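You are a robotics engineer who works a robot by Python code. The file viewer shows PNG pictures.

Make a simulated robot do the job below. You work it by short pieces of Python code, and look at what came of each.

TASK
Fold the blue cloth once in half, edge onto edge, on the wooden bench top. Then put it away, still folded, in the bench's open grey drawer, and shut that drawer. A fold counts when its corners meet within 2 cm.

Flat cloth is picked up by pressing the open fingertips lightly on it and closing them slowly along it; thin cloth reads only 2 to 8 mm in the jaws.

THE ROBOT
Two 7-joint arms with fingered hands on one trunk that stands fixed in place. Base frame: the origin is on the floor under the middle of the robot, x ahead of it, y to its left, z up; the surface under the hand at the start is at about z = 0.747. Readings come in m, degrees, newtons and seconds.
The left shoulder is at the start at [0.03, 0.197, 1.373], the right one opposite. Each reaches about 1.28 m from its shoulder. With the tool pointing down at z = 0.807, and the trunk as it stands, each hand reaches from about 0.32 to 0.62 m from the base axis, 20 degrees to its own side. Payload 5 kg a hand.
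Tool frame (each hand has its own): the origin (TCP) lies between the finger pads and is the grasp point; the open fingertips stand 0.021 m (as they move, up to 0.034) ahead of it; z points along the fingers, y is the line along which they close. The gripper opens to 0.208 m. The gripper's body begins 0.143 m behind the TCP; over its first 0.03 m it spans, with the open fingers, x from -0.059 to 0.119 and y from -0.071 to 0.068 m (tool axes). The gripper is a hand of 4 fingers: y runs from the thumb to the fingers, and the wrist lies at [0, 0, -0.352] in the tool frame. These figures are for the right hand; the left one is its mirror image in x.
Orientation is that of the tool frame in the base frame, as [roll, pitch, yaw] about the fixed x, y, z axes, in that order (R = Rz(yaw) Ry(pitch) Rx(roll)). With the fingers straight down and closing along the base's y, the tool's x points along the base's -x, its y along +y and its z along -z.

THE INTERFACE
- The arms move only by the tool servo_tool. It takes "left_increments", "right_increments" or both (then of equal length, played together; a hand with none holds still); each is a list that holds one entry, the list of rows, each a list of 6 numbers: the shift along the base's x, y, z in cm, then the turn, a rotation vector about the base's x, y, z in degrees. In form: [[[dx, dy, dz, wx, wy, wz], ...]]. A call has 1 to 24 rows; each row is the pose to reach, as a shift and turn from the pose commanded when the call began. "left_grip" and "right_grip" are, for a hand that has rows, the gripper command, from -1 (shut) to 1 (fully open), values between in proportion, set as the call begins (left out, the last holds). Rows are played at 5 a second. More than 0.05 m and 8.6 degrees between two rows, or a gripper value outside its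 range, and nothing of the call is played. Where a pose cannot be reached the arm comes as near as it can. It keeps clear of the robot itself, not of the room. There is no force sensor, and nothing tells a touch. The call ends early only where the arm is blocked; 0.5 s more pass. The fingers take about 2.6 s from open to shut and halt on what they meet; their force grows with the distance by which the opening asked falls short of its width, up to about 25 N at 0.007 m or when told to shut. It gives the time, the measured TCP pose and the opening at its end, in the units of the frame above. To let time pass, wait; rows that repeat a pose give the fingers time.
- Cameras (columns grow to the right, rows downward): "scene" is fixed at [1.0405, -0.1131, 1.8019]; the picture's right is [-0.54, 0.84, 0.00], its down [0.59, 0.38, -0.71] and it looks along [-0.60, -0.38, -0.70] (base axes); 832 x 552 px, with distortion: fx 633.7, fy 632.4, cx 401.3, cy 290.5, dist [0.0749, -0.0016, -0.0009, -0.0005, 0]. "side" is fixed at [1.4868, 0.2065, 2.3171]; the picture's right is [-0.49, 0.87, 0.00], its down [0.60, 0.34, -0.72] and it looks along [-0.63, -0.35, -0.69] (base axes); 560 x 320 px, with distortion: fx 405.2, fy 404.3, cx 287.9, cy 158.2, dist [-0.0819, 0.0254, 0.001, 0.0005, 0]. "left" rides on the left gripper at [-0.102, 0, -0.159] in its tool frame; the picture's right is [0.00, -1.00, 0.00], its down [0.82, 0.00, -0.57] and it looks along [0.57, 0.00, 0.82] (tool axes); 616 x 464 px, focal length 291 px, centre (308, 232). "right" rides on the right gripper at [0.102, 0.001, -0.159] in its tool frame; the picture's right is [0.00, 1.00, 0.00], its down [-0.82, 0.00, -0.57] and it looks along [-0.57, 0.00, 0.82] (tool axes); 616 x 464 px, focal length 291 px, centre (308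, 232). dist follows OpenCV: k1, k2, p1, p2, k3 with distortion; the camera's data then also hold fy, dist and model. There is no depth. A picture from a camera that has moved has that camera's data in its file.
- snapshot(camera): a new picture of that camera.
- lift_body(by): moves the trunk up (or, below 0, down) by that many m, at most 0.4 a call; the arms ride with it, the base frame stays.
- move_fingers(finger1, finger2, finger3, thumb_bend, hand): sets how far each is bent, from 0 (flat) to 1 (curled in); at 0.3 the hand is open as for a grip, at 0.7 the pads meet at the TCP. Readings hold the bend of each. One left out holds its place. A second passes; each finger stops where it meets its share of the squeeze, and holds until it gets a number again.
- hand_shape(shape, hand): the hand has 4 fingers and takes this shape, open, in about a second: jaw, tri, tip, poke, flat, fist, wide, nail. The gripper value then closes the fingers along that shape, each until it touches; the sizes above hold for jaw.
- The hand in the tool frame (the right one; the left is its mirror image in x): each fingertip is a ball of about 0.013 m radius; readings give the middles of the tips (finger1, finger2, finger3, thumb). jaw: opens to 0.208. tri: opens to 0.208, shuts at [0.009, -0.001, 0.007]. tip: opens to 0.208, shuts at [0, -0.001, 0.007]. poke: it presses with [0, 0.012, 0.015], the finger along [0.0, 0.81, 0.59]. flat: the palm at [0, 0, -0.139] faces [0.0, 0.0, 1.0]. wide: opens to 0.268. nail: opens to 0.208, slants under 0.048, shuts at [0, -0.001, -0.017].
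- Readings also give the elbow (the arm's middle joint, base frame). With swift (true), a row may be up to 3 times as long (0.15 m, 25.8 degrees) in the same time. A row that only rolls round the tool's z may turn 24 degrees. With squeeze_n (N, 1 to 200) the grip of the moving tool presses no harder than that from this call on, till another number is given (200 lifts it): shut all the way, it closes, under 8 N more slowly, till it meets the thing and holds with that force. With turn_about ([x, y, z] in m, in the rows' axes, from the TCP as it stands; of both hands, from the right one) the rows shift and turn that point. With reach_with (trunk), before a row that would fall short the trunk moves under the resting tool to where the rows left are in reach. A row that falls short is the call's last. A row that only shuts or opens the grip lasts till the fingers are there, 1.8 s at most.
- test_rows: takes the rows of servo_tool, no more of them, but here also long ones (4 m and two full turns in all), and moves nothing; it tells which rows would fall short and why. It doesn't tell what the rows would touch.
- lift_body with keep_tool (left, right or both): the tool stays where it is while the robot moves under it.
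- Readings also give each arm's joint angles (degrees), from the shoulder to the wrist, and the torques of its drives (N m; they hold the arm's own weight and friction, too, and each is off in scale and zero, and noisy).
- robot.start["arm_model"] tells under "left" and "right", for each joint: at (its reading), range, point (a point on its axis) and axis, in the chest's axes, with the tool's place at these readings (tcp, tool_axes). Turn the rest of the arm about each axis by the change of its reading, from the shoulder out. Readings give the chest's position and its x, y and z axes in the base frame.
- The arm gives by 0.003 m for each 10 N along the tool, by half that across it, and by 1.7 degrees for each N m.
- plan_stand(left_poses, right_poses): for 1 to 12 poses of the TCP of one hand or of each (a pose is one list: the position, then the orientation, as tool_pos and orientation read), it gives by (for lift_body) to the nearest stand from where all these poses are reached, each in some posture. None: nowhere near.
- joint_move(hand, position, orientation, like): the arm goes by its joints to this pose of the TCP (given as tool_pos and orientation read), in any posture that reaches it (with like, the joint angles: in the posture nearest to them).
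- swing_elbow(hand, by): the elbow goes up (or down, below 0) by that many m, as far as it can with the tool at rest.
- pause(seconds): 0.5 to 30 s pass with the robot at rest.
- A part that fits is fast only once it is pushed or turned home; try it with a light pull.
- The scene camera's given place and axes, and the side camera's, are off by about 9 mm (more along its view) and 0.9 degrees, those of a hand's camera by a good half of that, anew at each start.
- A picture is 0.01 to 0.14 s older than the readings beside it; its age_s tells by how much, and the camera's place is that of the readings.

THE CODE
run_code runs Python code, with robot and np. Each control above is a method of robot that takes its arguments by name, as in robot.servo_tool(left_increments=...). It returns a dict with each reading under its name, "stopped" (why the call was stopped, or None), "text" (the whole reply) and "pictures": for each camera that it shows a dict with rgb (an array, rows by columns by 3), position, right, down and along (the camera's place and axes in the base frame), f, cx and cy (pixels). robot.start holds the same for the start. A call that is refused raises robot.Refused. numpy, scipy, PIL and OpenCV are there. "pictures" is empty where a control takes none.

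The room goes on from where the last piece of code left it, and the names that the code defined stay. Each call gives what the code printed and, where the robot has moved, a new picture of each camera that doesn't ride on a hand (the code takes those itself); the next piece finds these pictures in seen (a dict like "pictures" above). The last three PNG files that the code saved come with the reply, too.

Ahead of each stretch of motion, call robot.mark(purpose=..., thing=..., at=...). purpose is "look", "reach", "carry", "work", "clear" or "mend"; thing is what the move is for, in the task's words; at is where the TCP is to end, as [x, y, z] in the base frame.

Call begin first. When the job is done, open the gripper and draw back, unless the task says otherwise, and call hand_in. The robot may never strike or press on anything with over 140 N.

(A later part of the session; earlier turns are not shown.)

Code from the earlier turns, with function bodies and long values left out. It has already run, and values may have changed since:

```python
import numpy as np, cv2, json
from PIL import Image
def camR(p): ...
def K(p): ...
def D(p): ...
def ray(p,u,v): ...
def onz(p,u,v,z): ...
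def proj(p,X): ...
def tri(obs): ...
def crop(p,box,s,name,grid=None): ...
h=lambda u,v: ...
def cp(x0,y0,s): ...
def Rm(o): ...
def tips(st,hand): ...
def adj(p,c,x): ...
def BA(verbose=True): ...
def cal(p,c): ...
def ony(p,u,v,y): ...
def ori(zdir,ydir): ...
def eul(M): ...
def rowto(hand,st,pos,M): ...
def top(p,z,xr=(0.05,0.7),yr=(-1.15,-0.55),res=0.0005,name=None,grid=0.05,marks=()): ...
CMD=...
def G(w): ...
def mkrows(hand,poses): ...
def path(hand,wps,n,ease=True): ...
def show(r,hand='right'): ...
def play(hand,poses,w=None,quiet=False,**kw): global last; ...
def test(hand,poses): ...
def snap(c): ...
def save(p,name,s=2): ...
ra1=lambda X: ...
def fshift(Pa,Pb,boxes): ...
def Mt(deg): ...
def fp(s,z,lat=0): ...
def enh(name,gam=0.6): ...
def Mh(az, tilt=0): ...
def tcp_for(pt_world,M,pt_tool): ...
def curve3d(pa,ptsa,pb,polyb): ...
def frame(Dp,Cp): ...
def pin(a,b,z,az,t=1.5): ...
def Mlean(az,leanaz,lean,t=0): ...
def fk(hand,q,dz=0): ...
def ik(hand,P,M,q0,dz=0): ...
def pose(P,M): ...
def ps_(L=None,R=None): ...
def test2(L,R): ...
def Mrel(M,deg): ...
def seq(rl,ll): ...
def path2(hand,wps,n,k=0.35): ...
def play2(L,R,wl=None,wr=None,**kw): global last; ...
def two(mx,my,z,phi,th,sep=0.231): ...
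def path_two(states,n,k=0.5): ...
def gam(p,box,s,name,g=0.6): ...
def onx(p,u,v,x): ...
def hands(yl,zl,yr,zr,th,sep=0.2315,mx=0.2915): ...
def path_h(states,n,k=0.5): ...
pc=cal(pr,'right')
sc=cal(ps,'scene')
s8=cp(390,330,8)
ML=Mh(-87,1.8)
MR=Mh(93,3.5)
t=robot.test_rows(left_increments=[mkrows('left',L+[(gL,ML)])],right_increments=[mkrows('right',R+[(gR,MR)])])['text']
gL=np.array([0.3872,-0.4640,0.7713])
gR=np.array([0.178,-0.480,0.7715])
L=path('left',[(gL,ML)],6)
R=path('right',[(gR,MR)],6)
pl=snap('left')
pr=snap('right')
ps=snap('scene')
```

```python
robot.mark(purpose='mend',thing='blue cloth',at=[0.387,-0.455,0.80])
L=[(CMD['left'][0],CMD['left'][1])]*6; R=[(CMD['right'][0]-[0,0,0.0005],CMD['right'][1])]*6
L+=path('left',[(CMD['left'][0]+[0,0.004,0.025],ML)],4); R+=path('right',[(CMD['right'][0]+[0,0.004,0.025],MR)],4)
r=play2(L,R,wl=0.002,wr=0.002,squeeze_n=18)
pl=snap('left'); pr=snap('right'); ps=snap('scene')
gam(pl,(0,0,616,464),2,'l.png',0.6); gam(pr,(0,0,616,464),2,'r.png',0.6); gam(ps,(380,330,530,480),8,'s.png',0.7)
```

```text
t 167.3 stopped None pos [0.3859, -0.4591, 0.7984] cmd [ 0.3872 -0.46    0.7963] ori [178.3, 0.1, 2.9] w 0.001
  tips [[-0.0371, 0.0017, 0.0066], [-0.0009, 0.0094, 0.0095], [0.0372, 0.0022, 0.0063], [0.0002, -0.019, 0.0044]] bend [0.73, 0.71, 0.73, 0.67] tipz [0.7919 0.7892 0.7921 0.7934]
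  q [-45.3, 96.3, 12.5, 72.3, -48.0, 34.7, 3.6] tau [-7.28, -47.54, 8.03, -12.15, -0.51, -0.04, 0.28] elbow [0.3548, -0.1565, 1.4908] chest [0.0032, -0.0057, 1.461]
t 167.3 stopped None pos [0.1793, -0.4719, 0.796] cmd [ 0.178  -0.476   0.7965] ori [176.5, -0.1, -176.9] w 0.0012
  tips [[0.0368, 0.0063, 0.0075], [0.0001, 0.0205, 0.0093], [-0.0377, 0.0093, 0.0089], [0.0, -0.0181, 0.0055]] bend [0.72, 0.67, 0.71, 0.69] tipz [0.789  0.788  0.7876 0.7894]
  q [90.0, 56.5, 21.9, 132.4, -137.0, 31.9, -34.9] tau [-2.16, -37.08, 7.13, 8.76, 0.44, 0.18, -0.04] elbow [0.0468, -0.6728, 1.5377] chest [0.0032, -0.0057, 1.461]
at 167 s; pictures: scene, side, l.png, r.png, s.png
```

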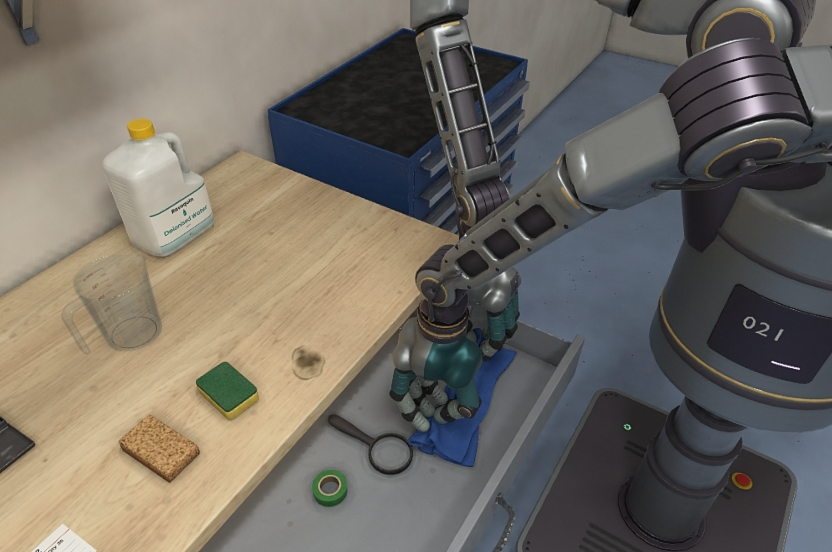

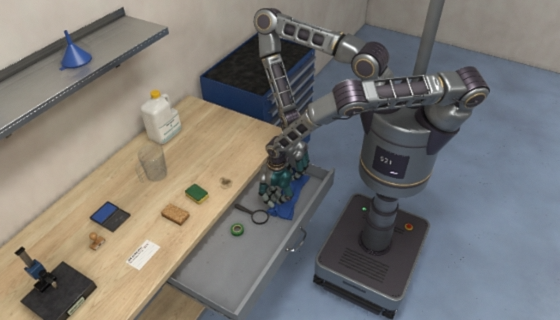

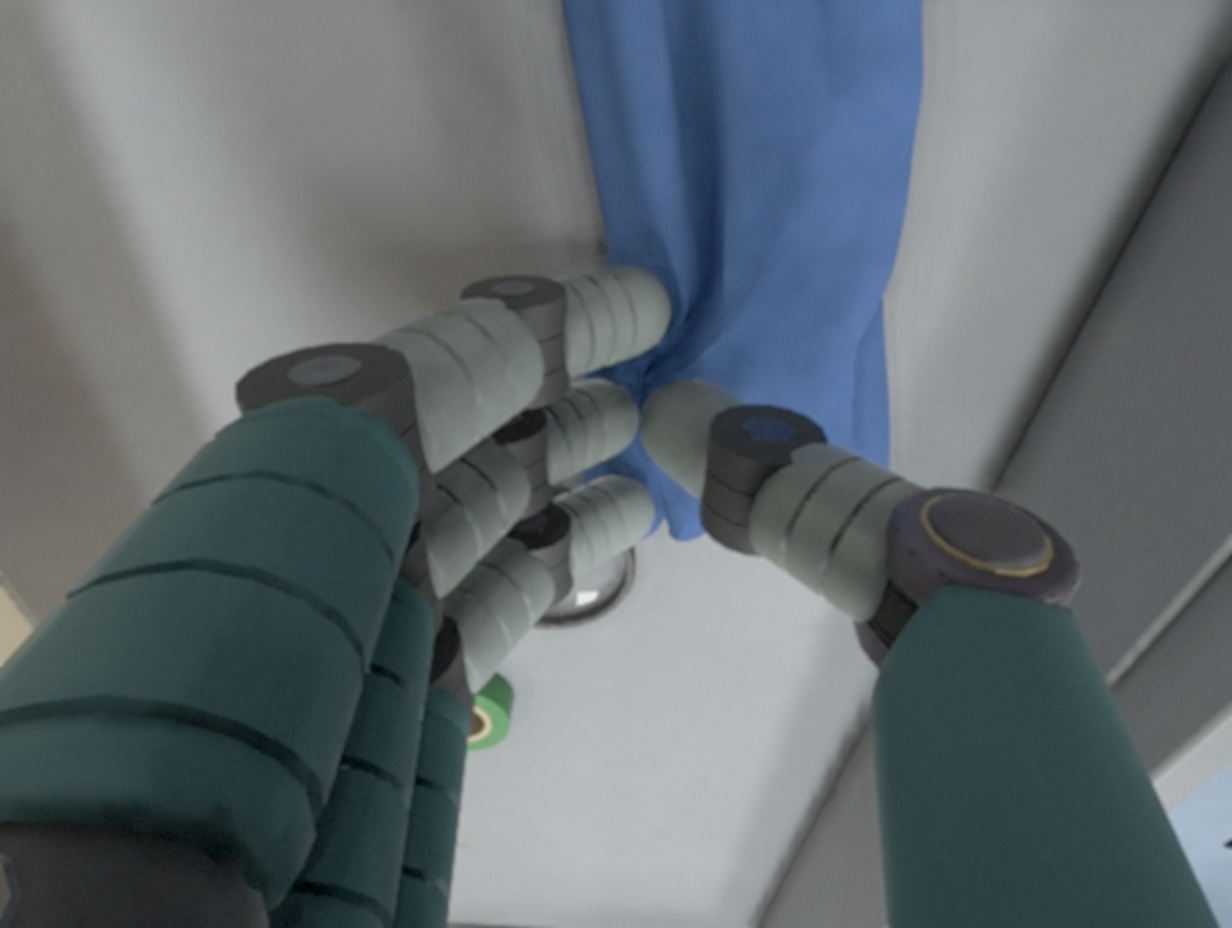

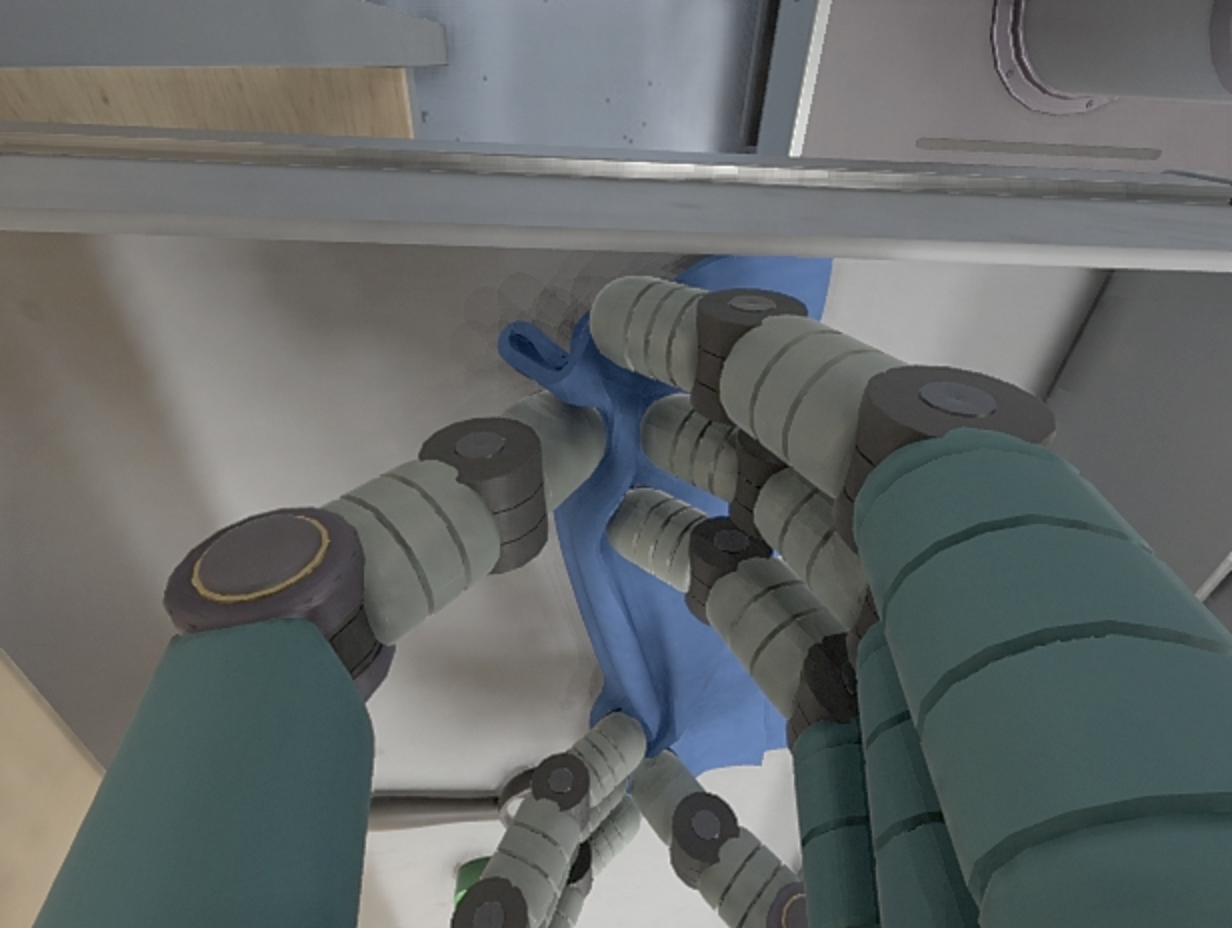

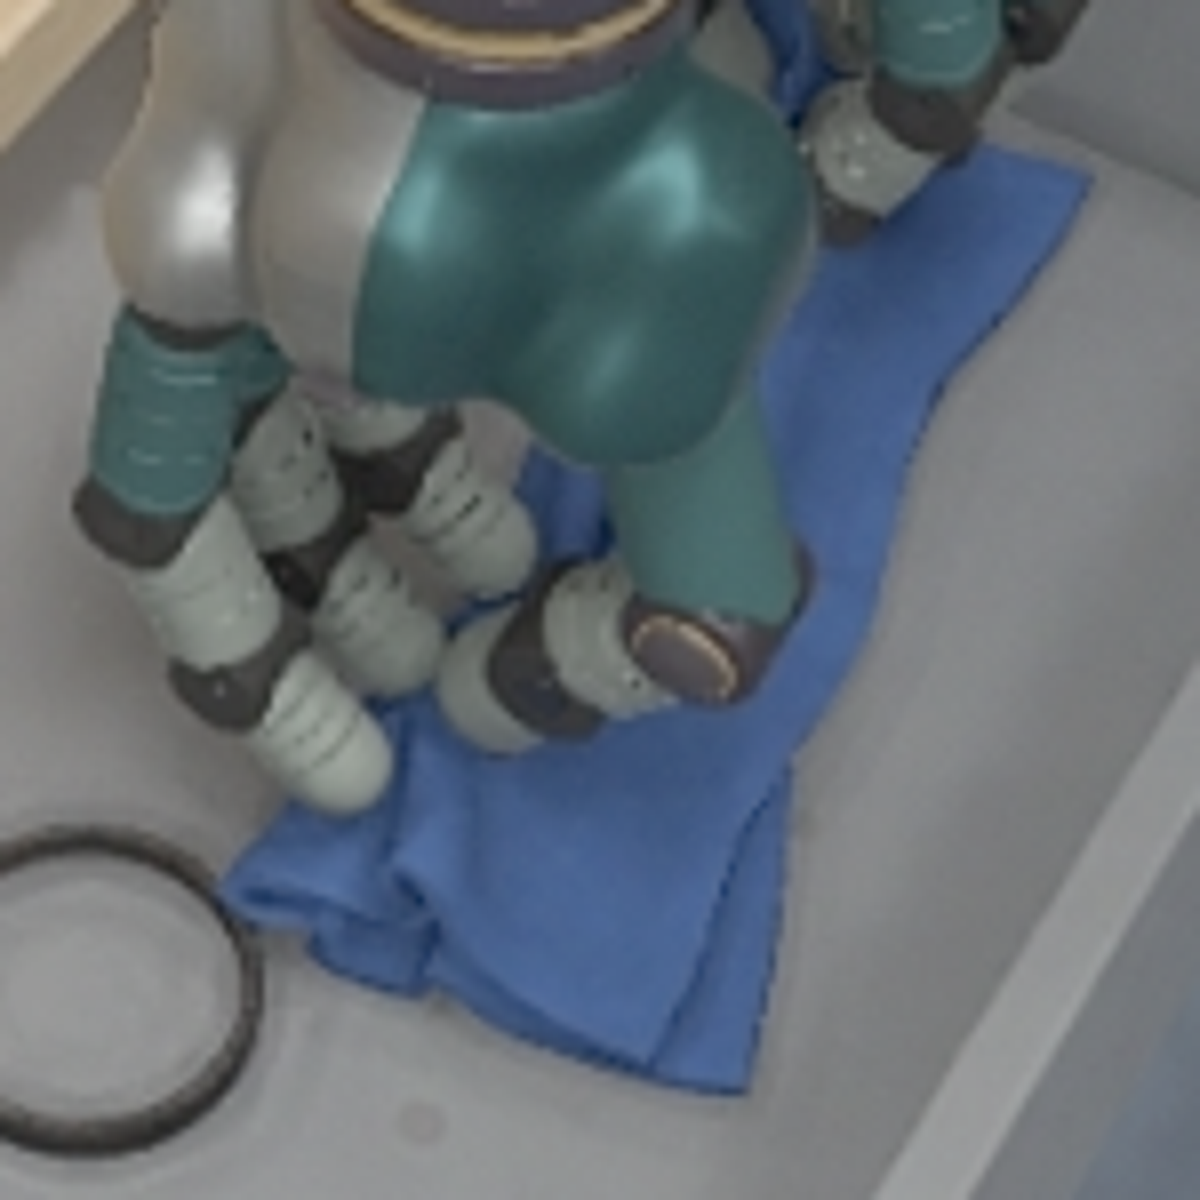

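```python
pc=cal(pr,'right'); sc=cal(ps,'scene'); s8=cp(380,330,8)
print('C',tri([(sc,*s8(748,1093)),(pc,*h(786,748))]),'A',tri([(sc,*s8(648,1068)),(pc,*h(763,765))]))
print('E1',[onz(sc,*s8(222,890),z) for z in (0.76,0.765,0.77)])
print('crease left cam',[onz(pl,*h(u,v),0.758) for u,v in [(565,0),(590,150),(607,262),(588,470)]])
print('crease right cam',[onz(pc,*h(u,v),0.758) for u,v in [(602,690),(591,718)]])
top(pl,0.762,(0.25,0.50),(-0.53,-0.33),0.00025,'lt.png',marks=tips(r,'left'))
im=np.array(Image.open('lt.png')); Image.fromarray((255*(im/255.)**0.6).astype('uint8')).save('lt.png')
gam(pr,(270,300,420,420),8,'b.png',0.7)
```

```text
C (array([ 0.4271, -0.3513,  0.7556]), [0.0024, 0.0024]) A (array([ 0.4364, -0.3691,  0.7617]), [0.0011, 0.0011])
E1 [array([ 0.4493, -0.479 ,  0.76  ]), array([ 0.4521, -0.4773,  0.765 ]), array([ 0.4549, -0.4755,  0.77  ])]
crease left cam [array([ 0.2716, -0.4807,  0.758 ]), array([ 0.307, -0.473,  0.758]), array([ 0.34  , -0.4664,  0.758 ]), array([ 0.4262, -0.4706,  0.758 ])]
crease right cam [array([ 0.3611, -0.4705,  0.758 ]), array([ 0.3871, -0.4758,  0.758 ])]
at 167 s; pictures: lt.png, b.png
```

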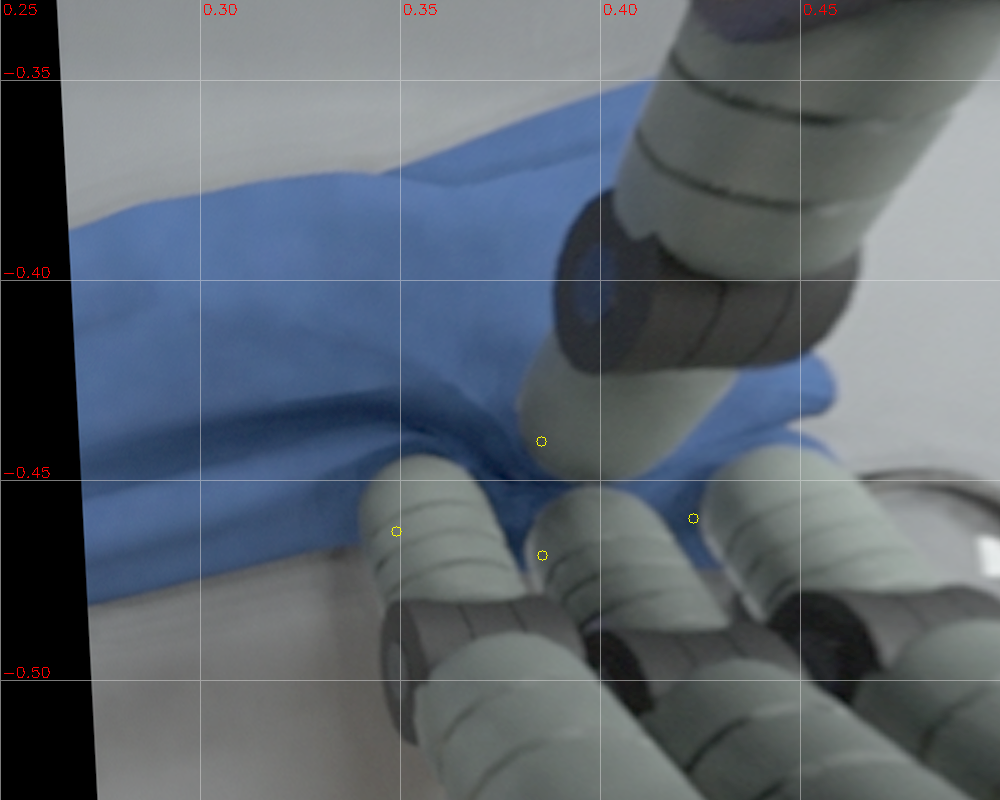

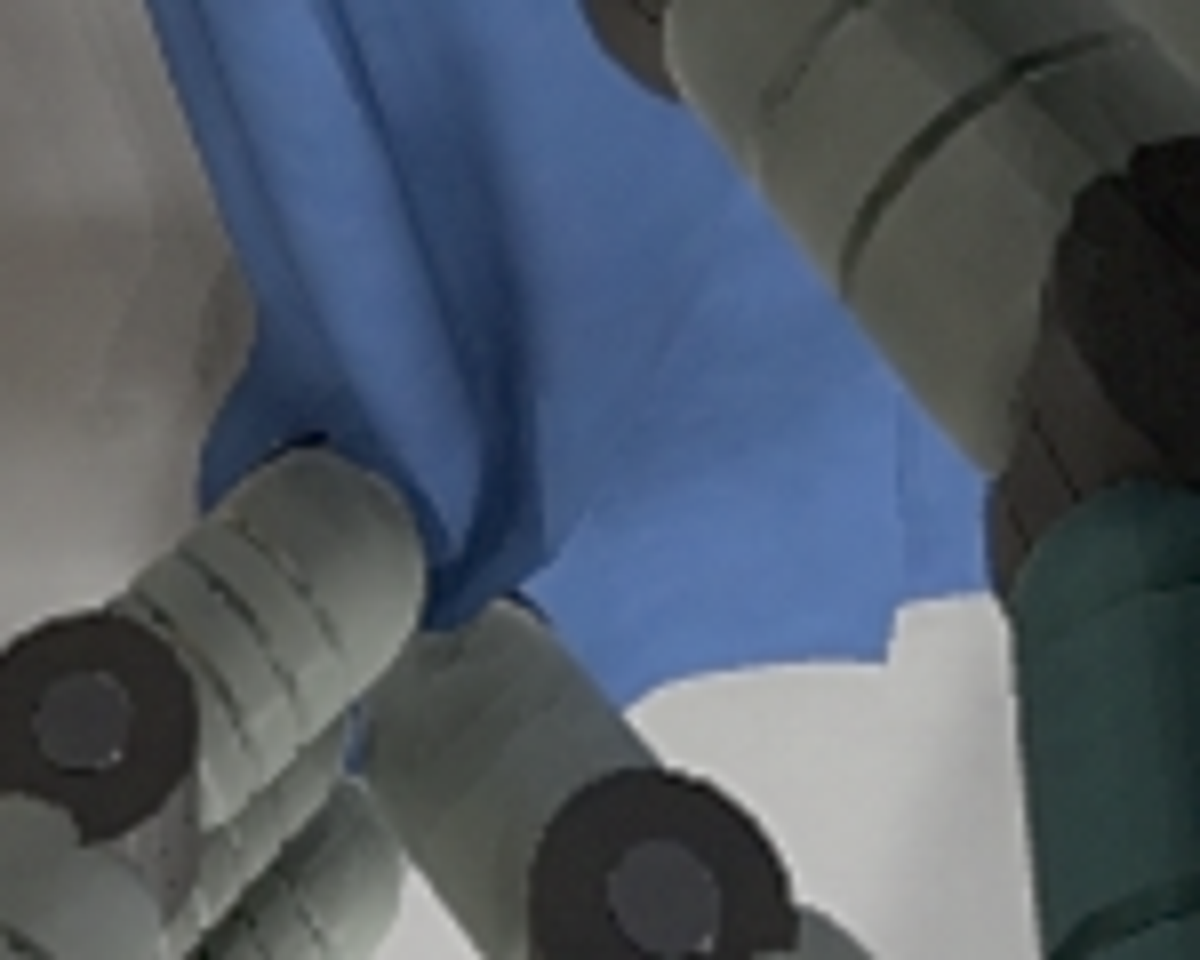

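```python
gL=np.array([0.386,-0.4425,0.7720]); ML=Mh(-88,1.2)
robot.mark(purpose='mend',thing='blue cloth',at=list(gL))
r=play('left',path('left',[(gL+[0,-0.002,0.02],ML),(gL,ML)],6),w=0.020)
pl=snap('left'); gam(pl,(0,0,616,464),2,'l0.png',0.6)
r=play('left',[(gL,ML)]*6,w=0.064)
pl=snap('left'); pr=snap('right'); ps=snap('scene')
gam(pl,(0,0,616,464),2,'l.png',0.6); gam(ps,(380,330,530,480),8,'s.png',0.7)
```

```text
t 169.0 stopped None pos [0.386, -0.4413, 0.775] cmd [ 0.386  -0.4425  0.772 ] ori [179.0, 0.0, 1.9] w 0.0209
  tips [[-0.0367, 0.0229, 0.0086], [-0.0004, 0.0229, 0.0083], [0.0364, 0.0219, 0.0084], [0.0002, -0.0251, 0.0046]] bend [0.66, 0.66, 0.66, 0.66] tipz [0.7668 0.7671 0.767  0.77  ]
  q [-44.9, 97.7, 11.2, 72.6, -48.6, 33.4, 3.1] tau [-6.95, -43.26, 5.76, -11.37, -0.55, -0.54, 0.48] elbow [0.3542, -0.1542, 1.4798] chest [0.0035, -0.0048, 1.4601]
t 171.0 stopped None pos [0.385, -0.442, 0.7745] cmd [ 0.386  -0.4425  0.772 ] ori [178.8, 0.0, 1.9] w 0.0507
  tips [[-0.0372, 0.0396, 0.0077], [0.0003, 0.0398, 0.0074], [0.0378, 0.0398, 0.0073], [0.0, -0.0357, 0.004]] bend [0.6, 0.6, 0.6, 0.61] tipz [0.7676 0.7679 0.768  0.7698]
  q [-45.0, 97.7, 11.1, 72.7, -48.7, 33.1, 3.2] tau [-6.06, -43.34, 6.35, -10.14, -0.18, 0.56, 0.37] elbow [0.3548, -0.1556, 1.4786] chest [0.0037, -0.0052, 1.4601]
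at 171 s; pictures: scene, side, l0.png, l.png, s.png
```

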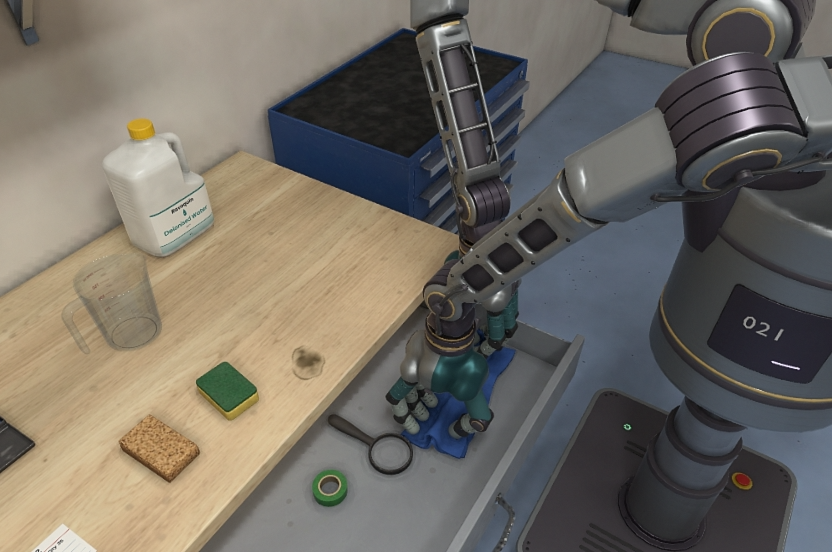

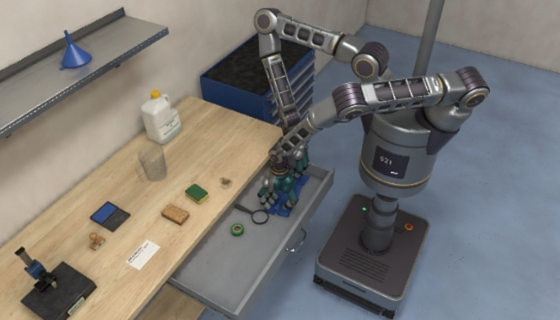

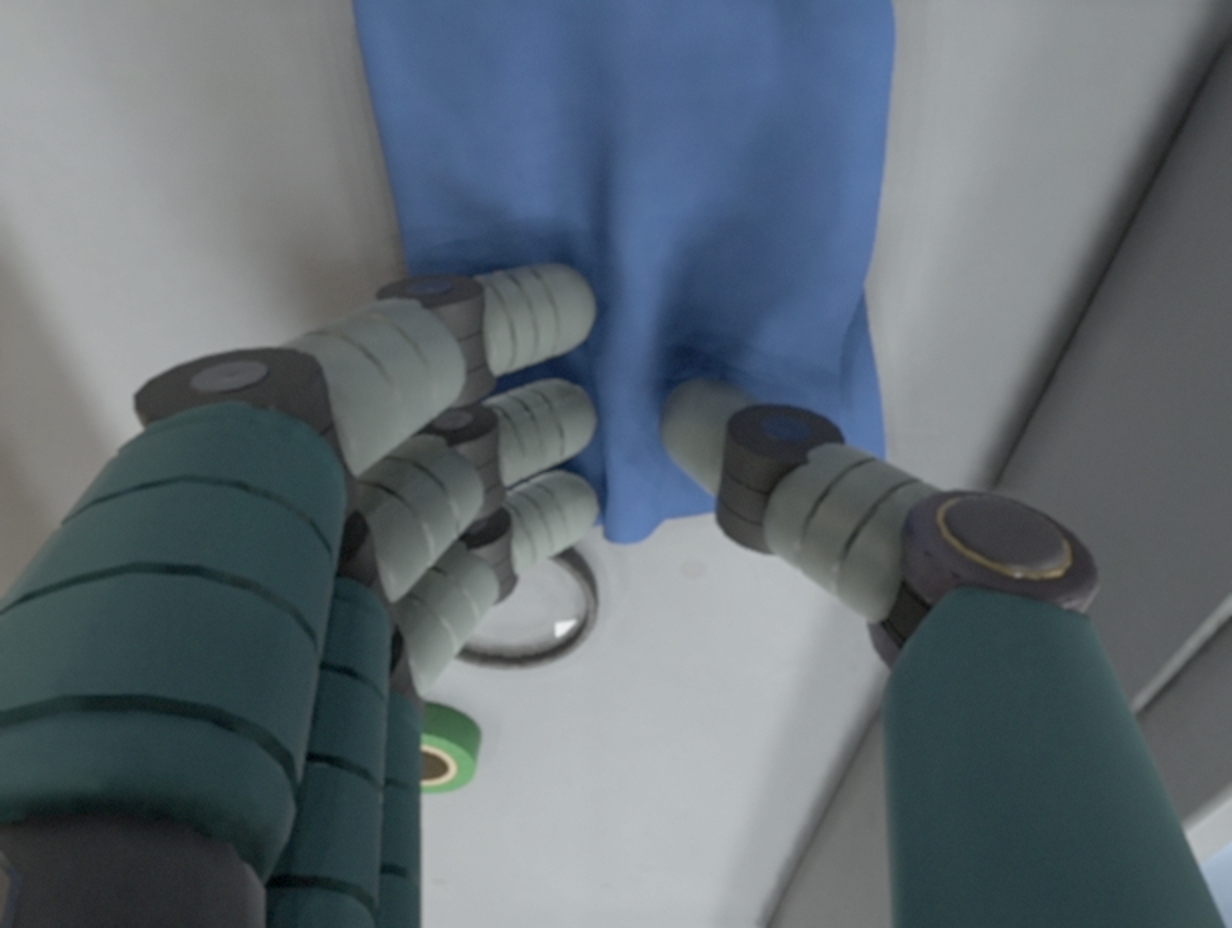

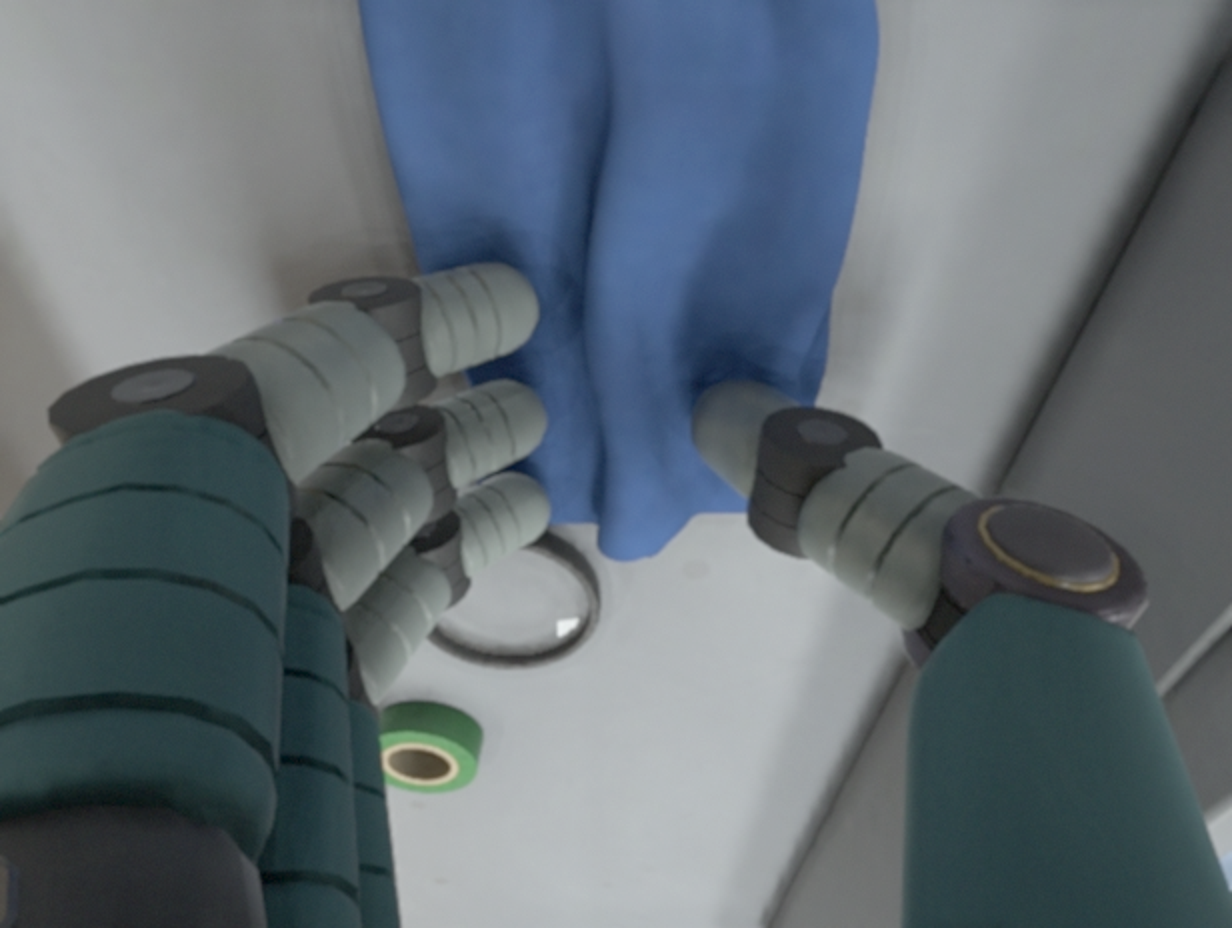

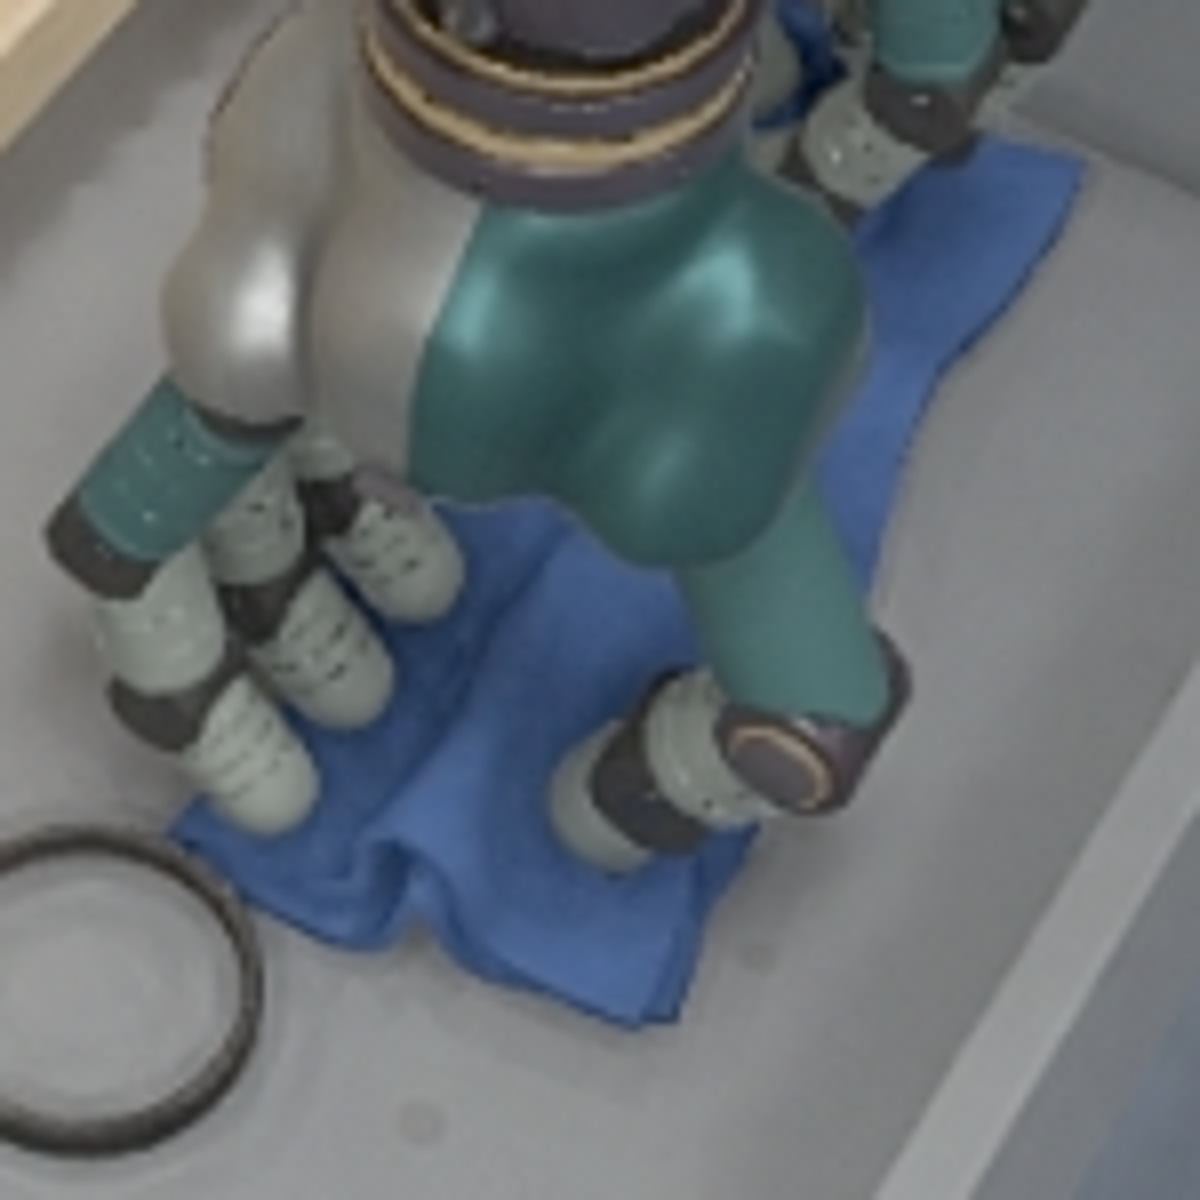

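```python
robot.mark(purpose='mend',thing='blue cloth',at=[0.386,-0.44,0.795])
L=[(gL-[0,0,0.0005],ML)]*6+path('left',[(gL+[0,0,0.023],Mh(-88,1.8))],4)
r=play('left',L,w=0.002); show(r,'right')
pl=snap('left'); pr=snap('right'); ps=snap('scene')
gam(pl,(0,0,616,464),2,'l.png',0.6); gam(pr,(0,0,616,464),2,'r.png',0.6); gam(ps,(380,330,530,480),8,'s.png',0.7)
```

```text
t 173.7 stopped None pos [0.3857, -0.4414, 0.7948] cmd [ 0.386  -0.4425  0.795 ] ori [178.2, 0.0, 2.0] w 0.0111
  tips [[-0.0367, 0.0122, 0.0059], [-0.0003, 0.0209, 0.0082], [0.0372, 0.0127, 0.0045], [0.0006, -0.0139, 0.0025]] bend [0.7, 0.67, 0.7, 0.69] tipz [0.7893 0.7873 0.7907 0.7919]
  q [-45.1, 95.1, 11.0, 75.6, -48.6, 32.3, 3.9] tau [-7.21, -46.55, 8.53, -11.65, -0.24, -0.23, 0.26] elbow [0.3583, -0.1538, 1.4975] chest [0.0031, -0.0053, 1.4604]
t 173.7 stopped None pos [0.1778, -0.4728, 0.7976] cmd [ 0.178  -0.476   0.7965] ori [176.4, -0.2, -177.1] w 0.0002
  tips [[0.0374, -0.0001, 0.0058], [0.0011, 0.0206, 0.0093], [-0.0361, 0.0029, 0.0055], [0.0002, -0.0123, 0.0026]] bend [0.73, 0.67, 0.73, 0.71] tipz [0.7919 0.7896 0.7922 0.7942]
  q [90.1, 56.4, 21.8, 132.4, -136.9, 31.8, -34.9] tau [-2.08, -36.85, 8.2, 9.51, 0.11, 0.03, 0.06] elbow [0.0462, -0.6715, 1.5371] chest [0.0031, -0.0053, 1.4604]
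at 174 s; pictures: scene, side, l.png, r.png, s.png
```

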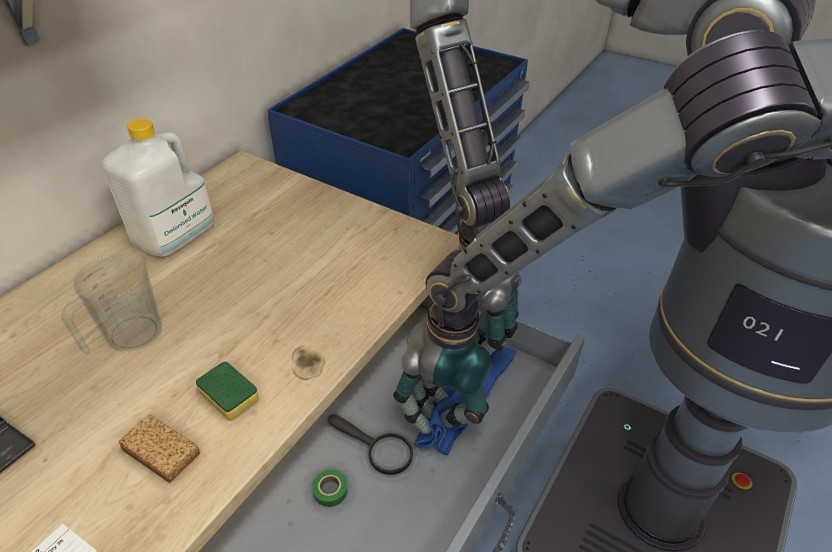

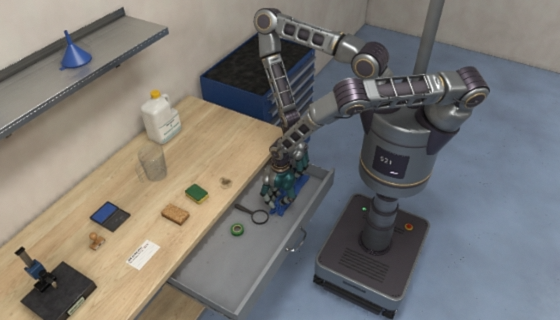

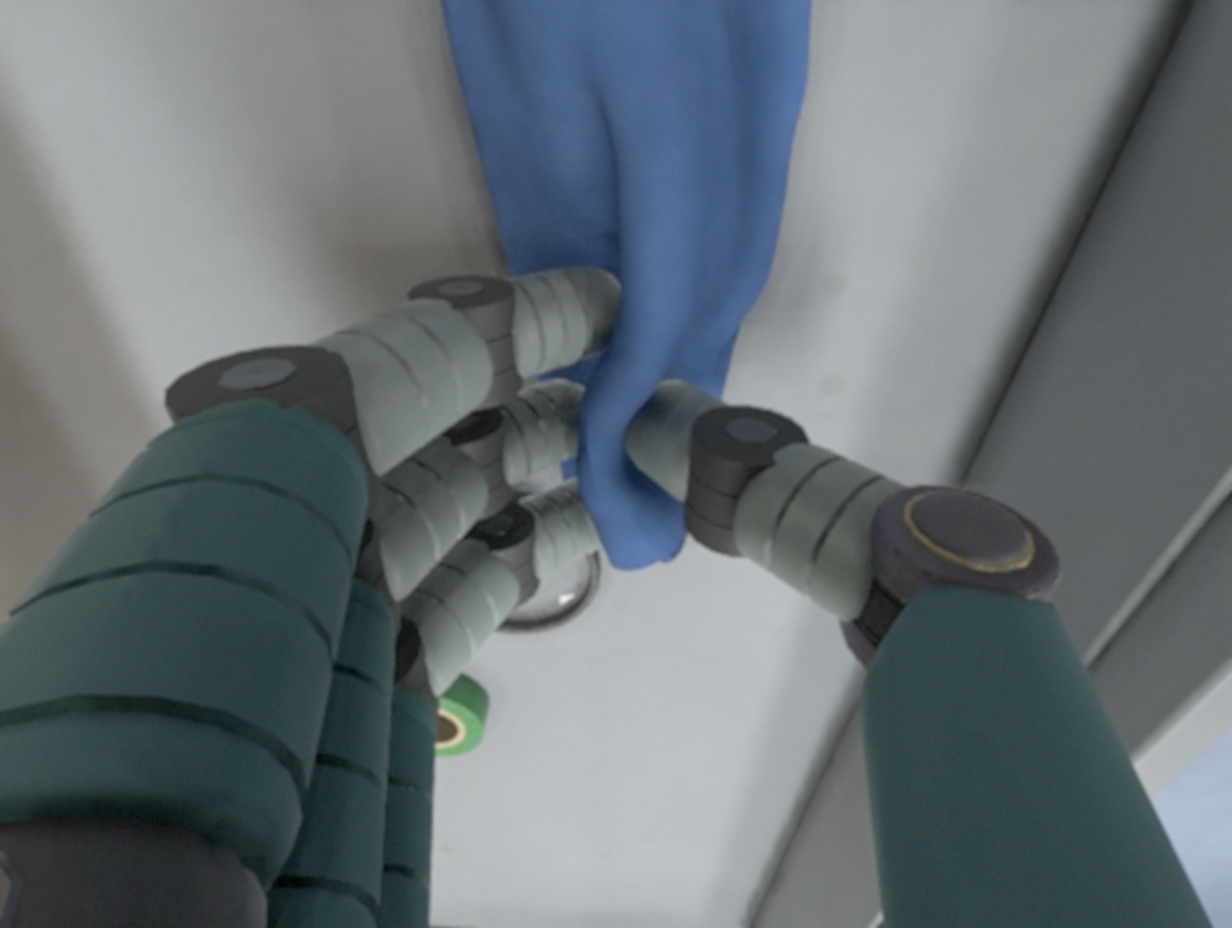

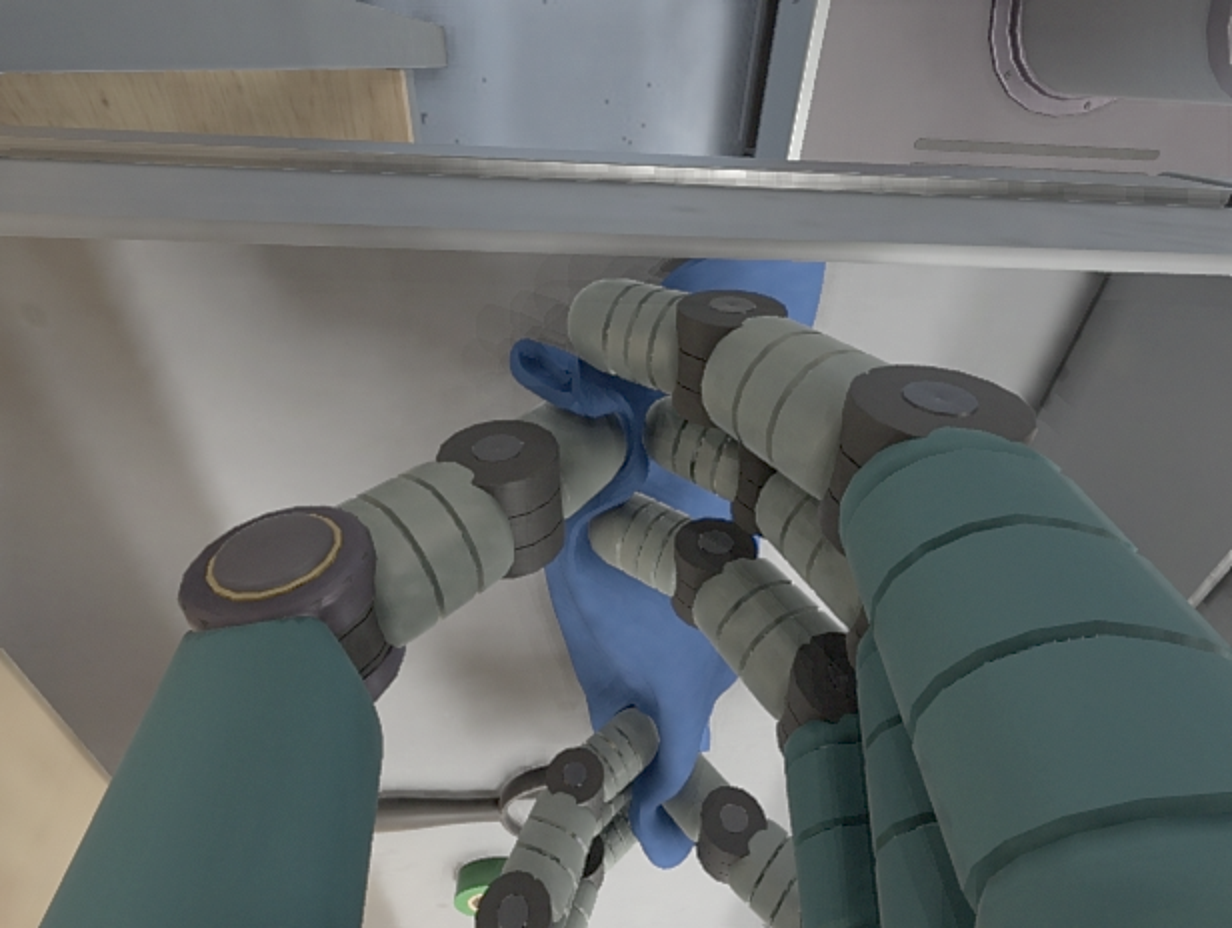

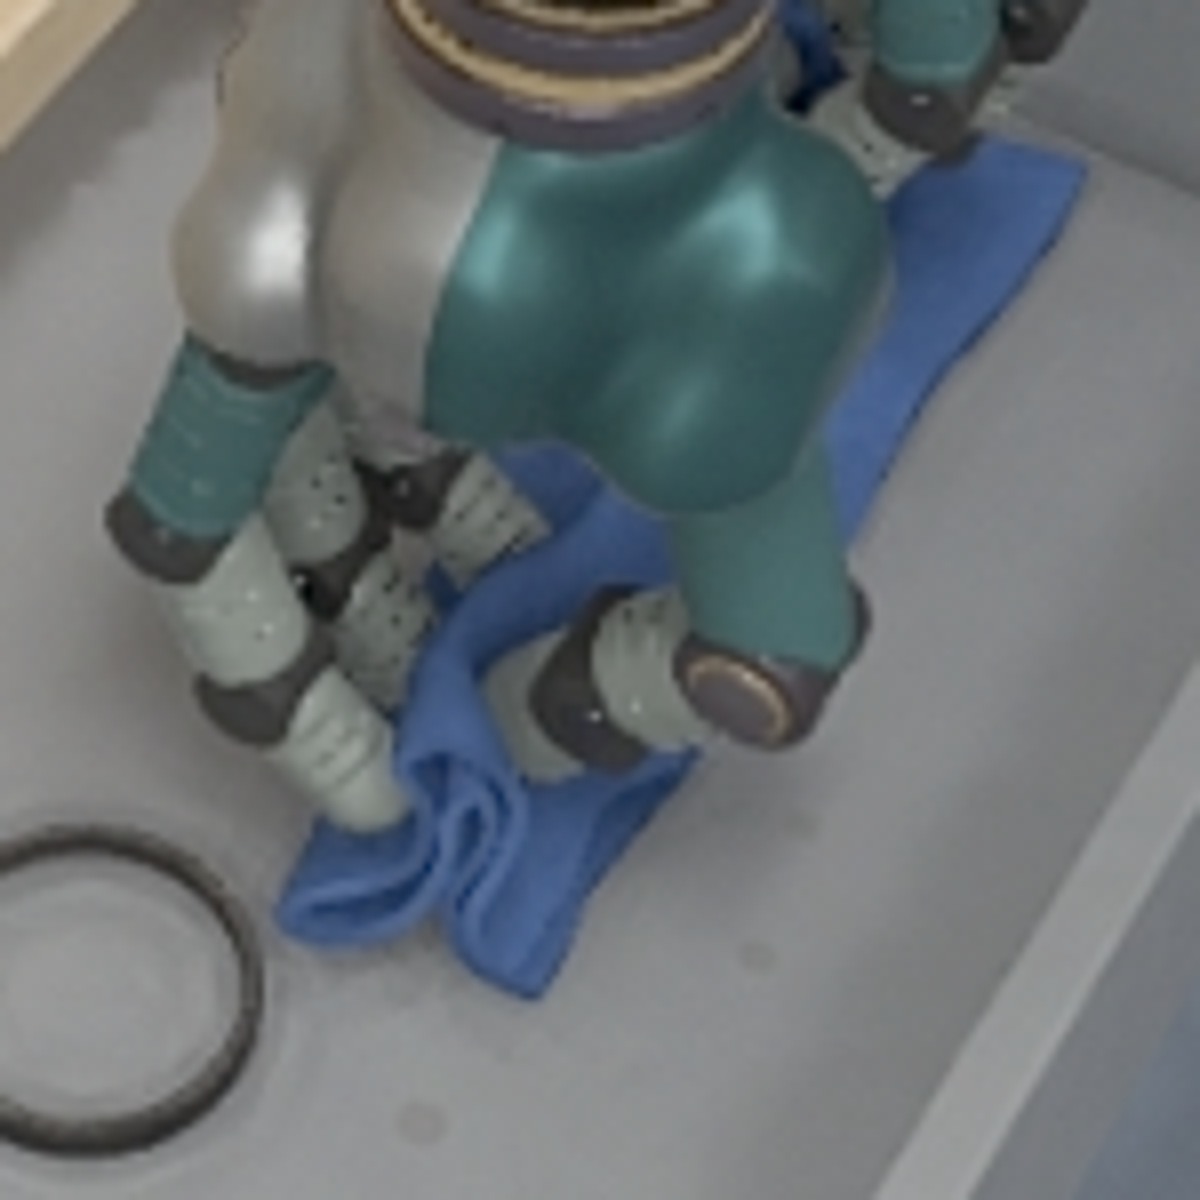

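```python
MLh=Mh(-90,1.8); MRh=Mh(90,1.5)
L=path('left',[(np.array([0.385,-0.425,0.818]),Mh(-89,1.8)),(np.array([0.383,-0.392,0.846]),MLh)],11)
R=path('right',[(np.array([0.179,-0.435,0.842]),Mh(92,3)),(np.array([0.181,-0.378,0.892]),MRh)],11)
print([round(np.linalg.norm(a[0]-b[0]),3) for a,b in zip(L,R)])
t=robot.test_rows(left_increments=[mkrows('left',L)],right_increments=[mkrows('right',R)])['text']; print(t)
if 'every row is in reach' in t:
    robot.mark(purpose='mend',thing='blue cloth',at=[0.383,-0.392,0.846])
    r=play2(L,R)
    pl=snap('left'); pr=snap('right'); ps=snap('scene')
    gam(pl,(0,0,616,464),2,'l.png',0.6); gam(pr,(0,0,616,464),2,'r.png',0.6); gam(ps,(400,310,560,470),7,'s.png',0.7)
```

```text
[np.float64(0.21), np.float64(0.209), np.float64(0.209), np.float64(0.208), np.float64(0.207), np.float64(0.207), np.float64(0.207), np.float64(0.207), np.float64(0.207), np.float64(0.207), np.float64(0.208)]
right hand would fall short: row 9, 10, 11 (row 9: joint 4 at its end (1 is at the shoulder); short by 0.007 m and 0.0 degrees; the last pose is in reach with the trunk moved by 0.05 m; with reach_with the robot looks for a place from which the rows are in reach)
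left fingertips at the last pose, as now bent (base frame): [[0.344, -0.405, 0.841], [0.381, -0.413, 0.839], [0.418, -0.404, 0.842], [0.381, -0.377, 0.843]]
right fingertips at the last pose, as now bent (base frame): [[0.144, -0.375, 0.887], [0.181, -0.354, 0.885], [0.218, -0.372, 0.887], [0.181, -0.387, 0.89]]
at 174 s; pictures: scene, side
```

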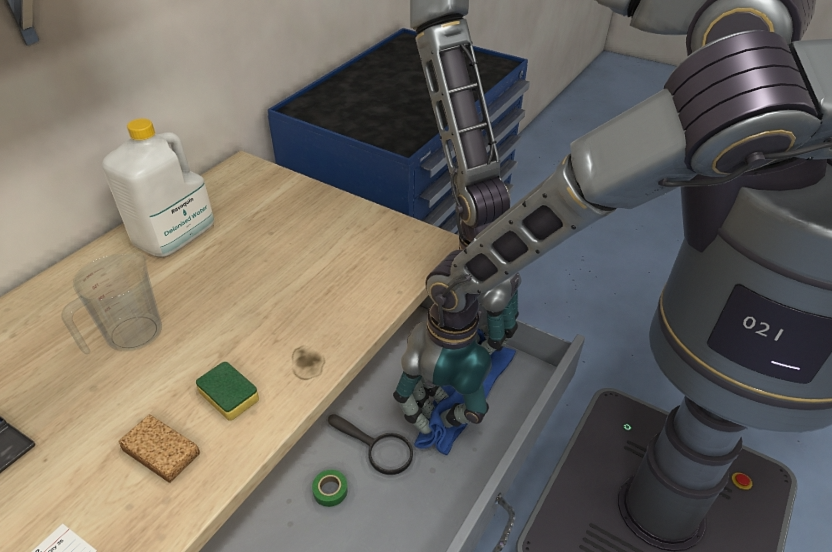

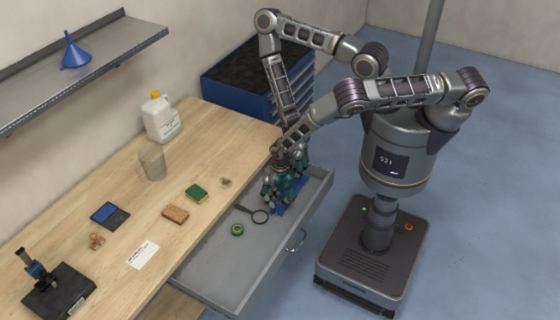

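```python
MRh=Mh(90,13)
L=path('left',[(np.array([0.385,-0.425,0.818]),Mh(-89,1.0)),(np.array([0.383,-0.392,0.846]),Mh(-90,-2))],11)
R=path('right',[(np.array([0.179,-0.435,0.842]),Mh(92,7)),(np.array([0.181,-0.378,0.892]),MRh)],11)
t=robot.test_rows(left_increments=[mkrows('left',L)],right_increments=[mkrows('right',R)])['text']; print(t)
if 'every row is in reach' in t:
    robot.mark(purpose='mend',thing='blue cloth',at=[0.383,-0.392,0.846])
    r=play2(L,R)
    pl=snap('left'); pr=snap('right'); ps=snap('scene')
    gam(pl,(0,0,616,464),2,'l.png',0.6); gam(pr,(0,0,616,464),2,'r.png',0.6); gam(ps,(400,310,560,470),7,'s.png',0.7)
```

```text
every row is in reach
left fingertips at the last pose, as now bent (base frame): [[0.344, -0.404, 0.84], [0.381, -0.412, 0.838], [0.418, -0.404, 0.841], [0.381, -0.377, 0.844]]
right fingertips at the last pose, as now bent (base frame): [[0.144, -0.374, 0.887], [0.181, -0.353, 0.889], [0.218, -0.371, 0.888], [0.181, -0.386, 0.887]]
t 176.6 stopped None pos [0.3828, -0.3921, 0.8471] cmd [ 0.383 -0.392  0.846] ori [-177.8, 0.1, 0.1] w 0.005
  tips [[-0.0371, 0.0098, 0.0057], [-0.0002, 0.0211, 0.0084], [0.0368, 0.0108, 0.0054], [-0.0003, -0.0126, 0.0046]] bend [0.71, 0.66, 0.71, 0.71] tipz [0.8411 0.8379 0.8412 0.843 ]
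  q [-44.4, 88.0, 11.1, 84.5, -49.6, 35.2, 4.1] tau [-7.83, -45.47, 8.28, -10.8, -0.47, 0.19, 0.43] elbow [0.3664, -0.1319, 1.5564] chest [0.0028, -0.0062, 1.4613]
t 176.6 stopped None pos [0.182, -0.3762, 0.8934] cmd [ 0.181 -0.378  0.892] ori [166.9, 0.0, -179.7] w 0.0002
  tips [[0.0374, -0.0001, 0.0058], [0.0001, 0.0211, 0.0105], [-0.0372, 0.0018, 0.0071], [-0.0005, -0.0116, 0.0027]] bend [0.73, 0.66, 0.73, 0.71] tipz [0.8877 0.888  0.8869 0.8881]
  q [87.9, 46.4, 24.0, 143.8, -126.1, 24.2, -34.7] tau [-2.47, -34.01, 8.12, 10.44, 0.37, -0.8, 0.05] elbow [0.0617, -0.6484, 1.6199] chest [0.0028, -0.0062, 1.4613]
at 177 s; pictures: scene, side, l.png, r.png, s.png
```

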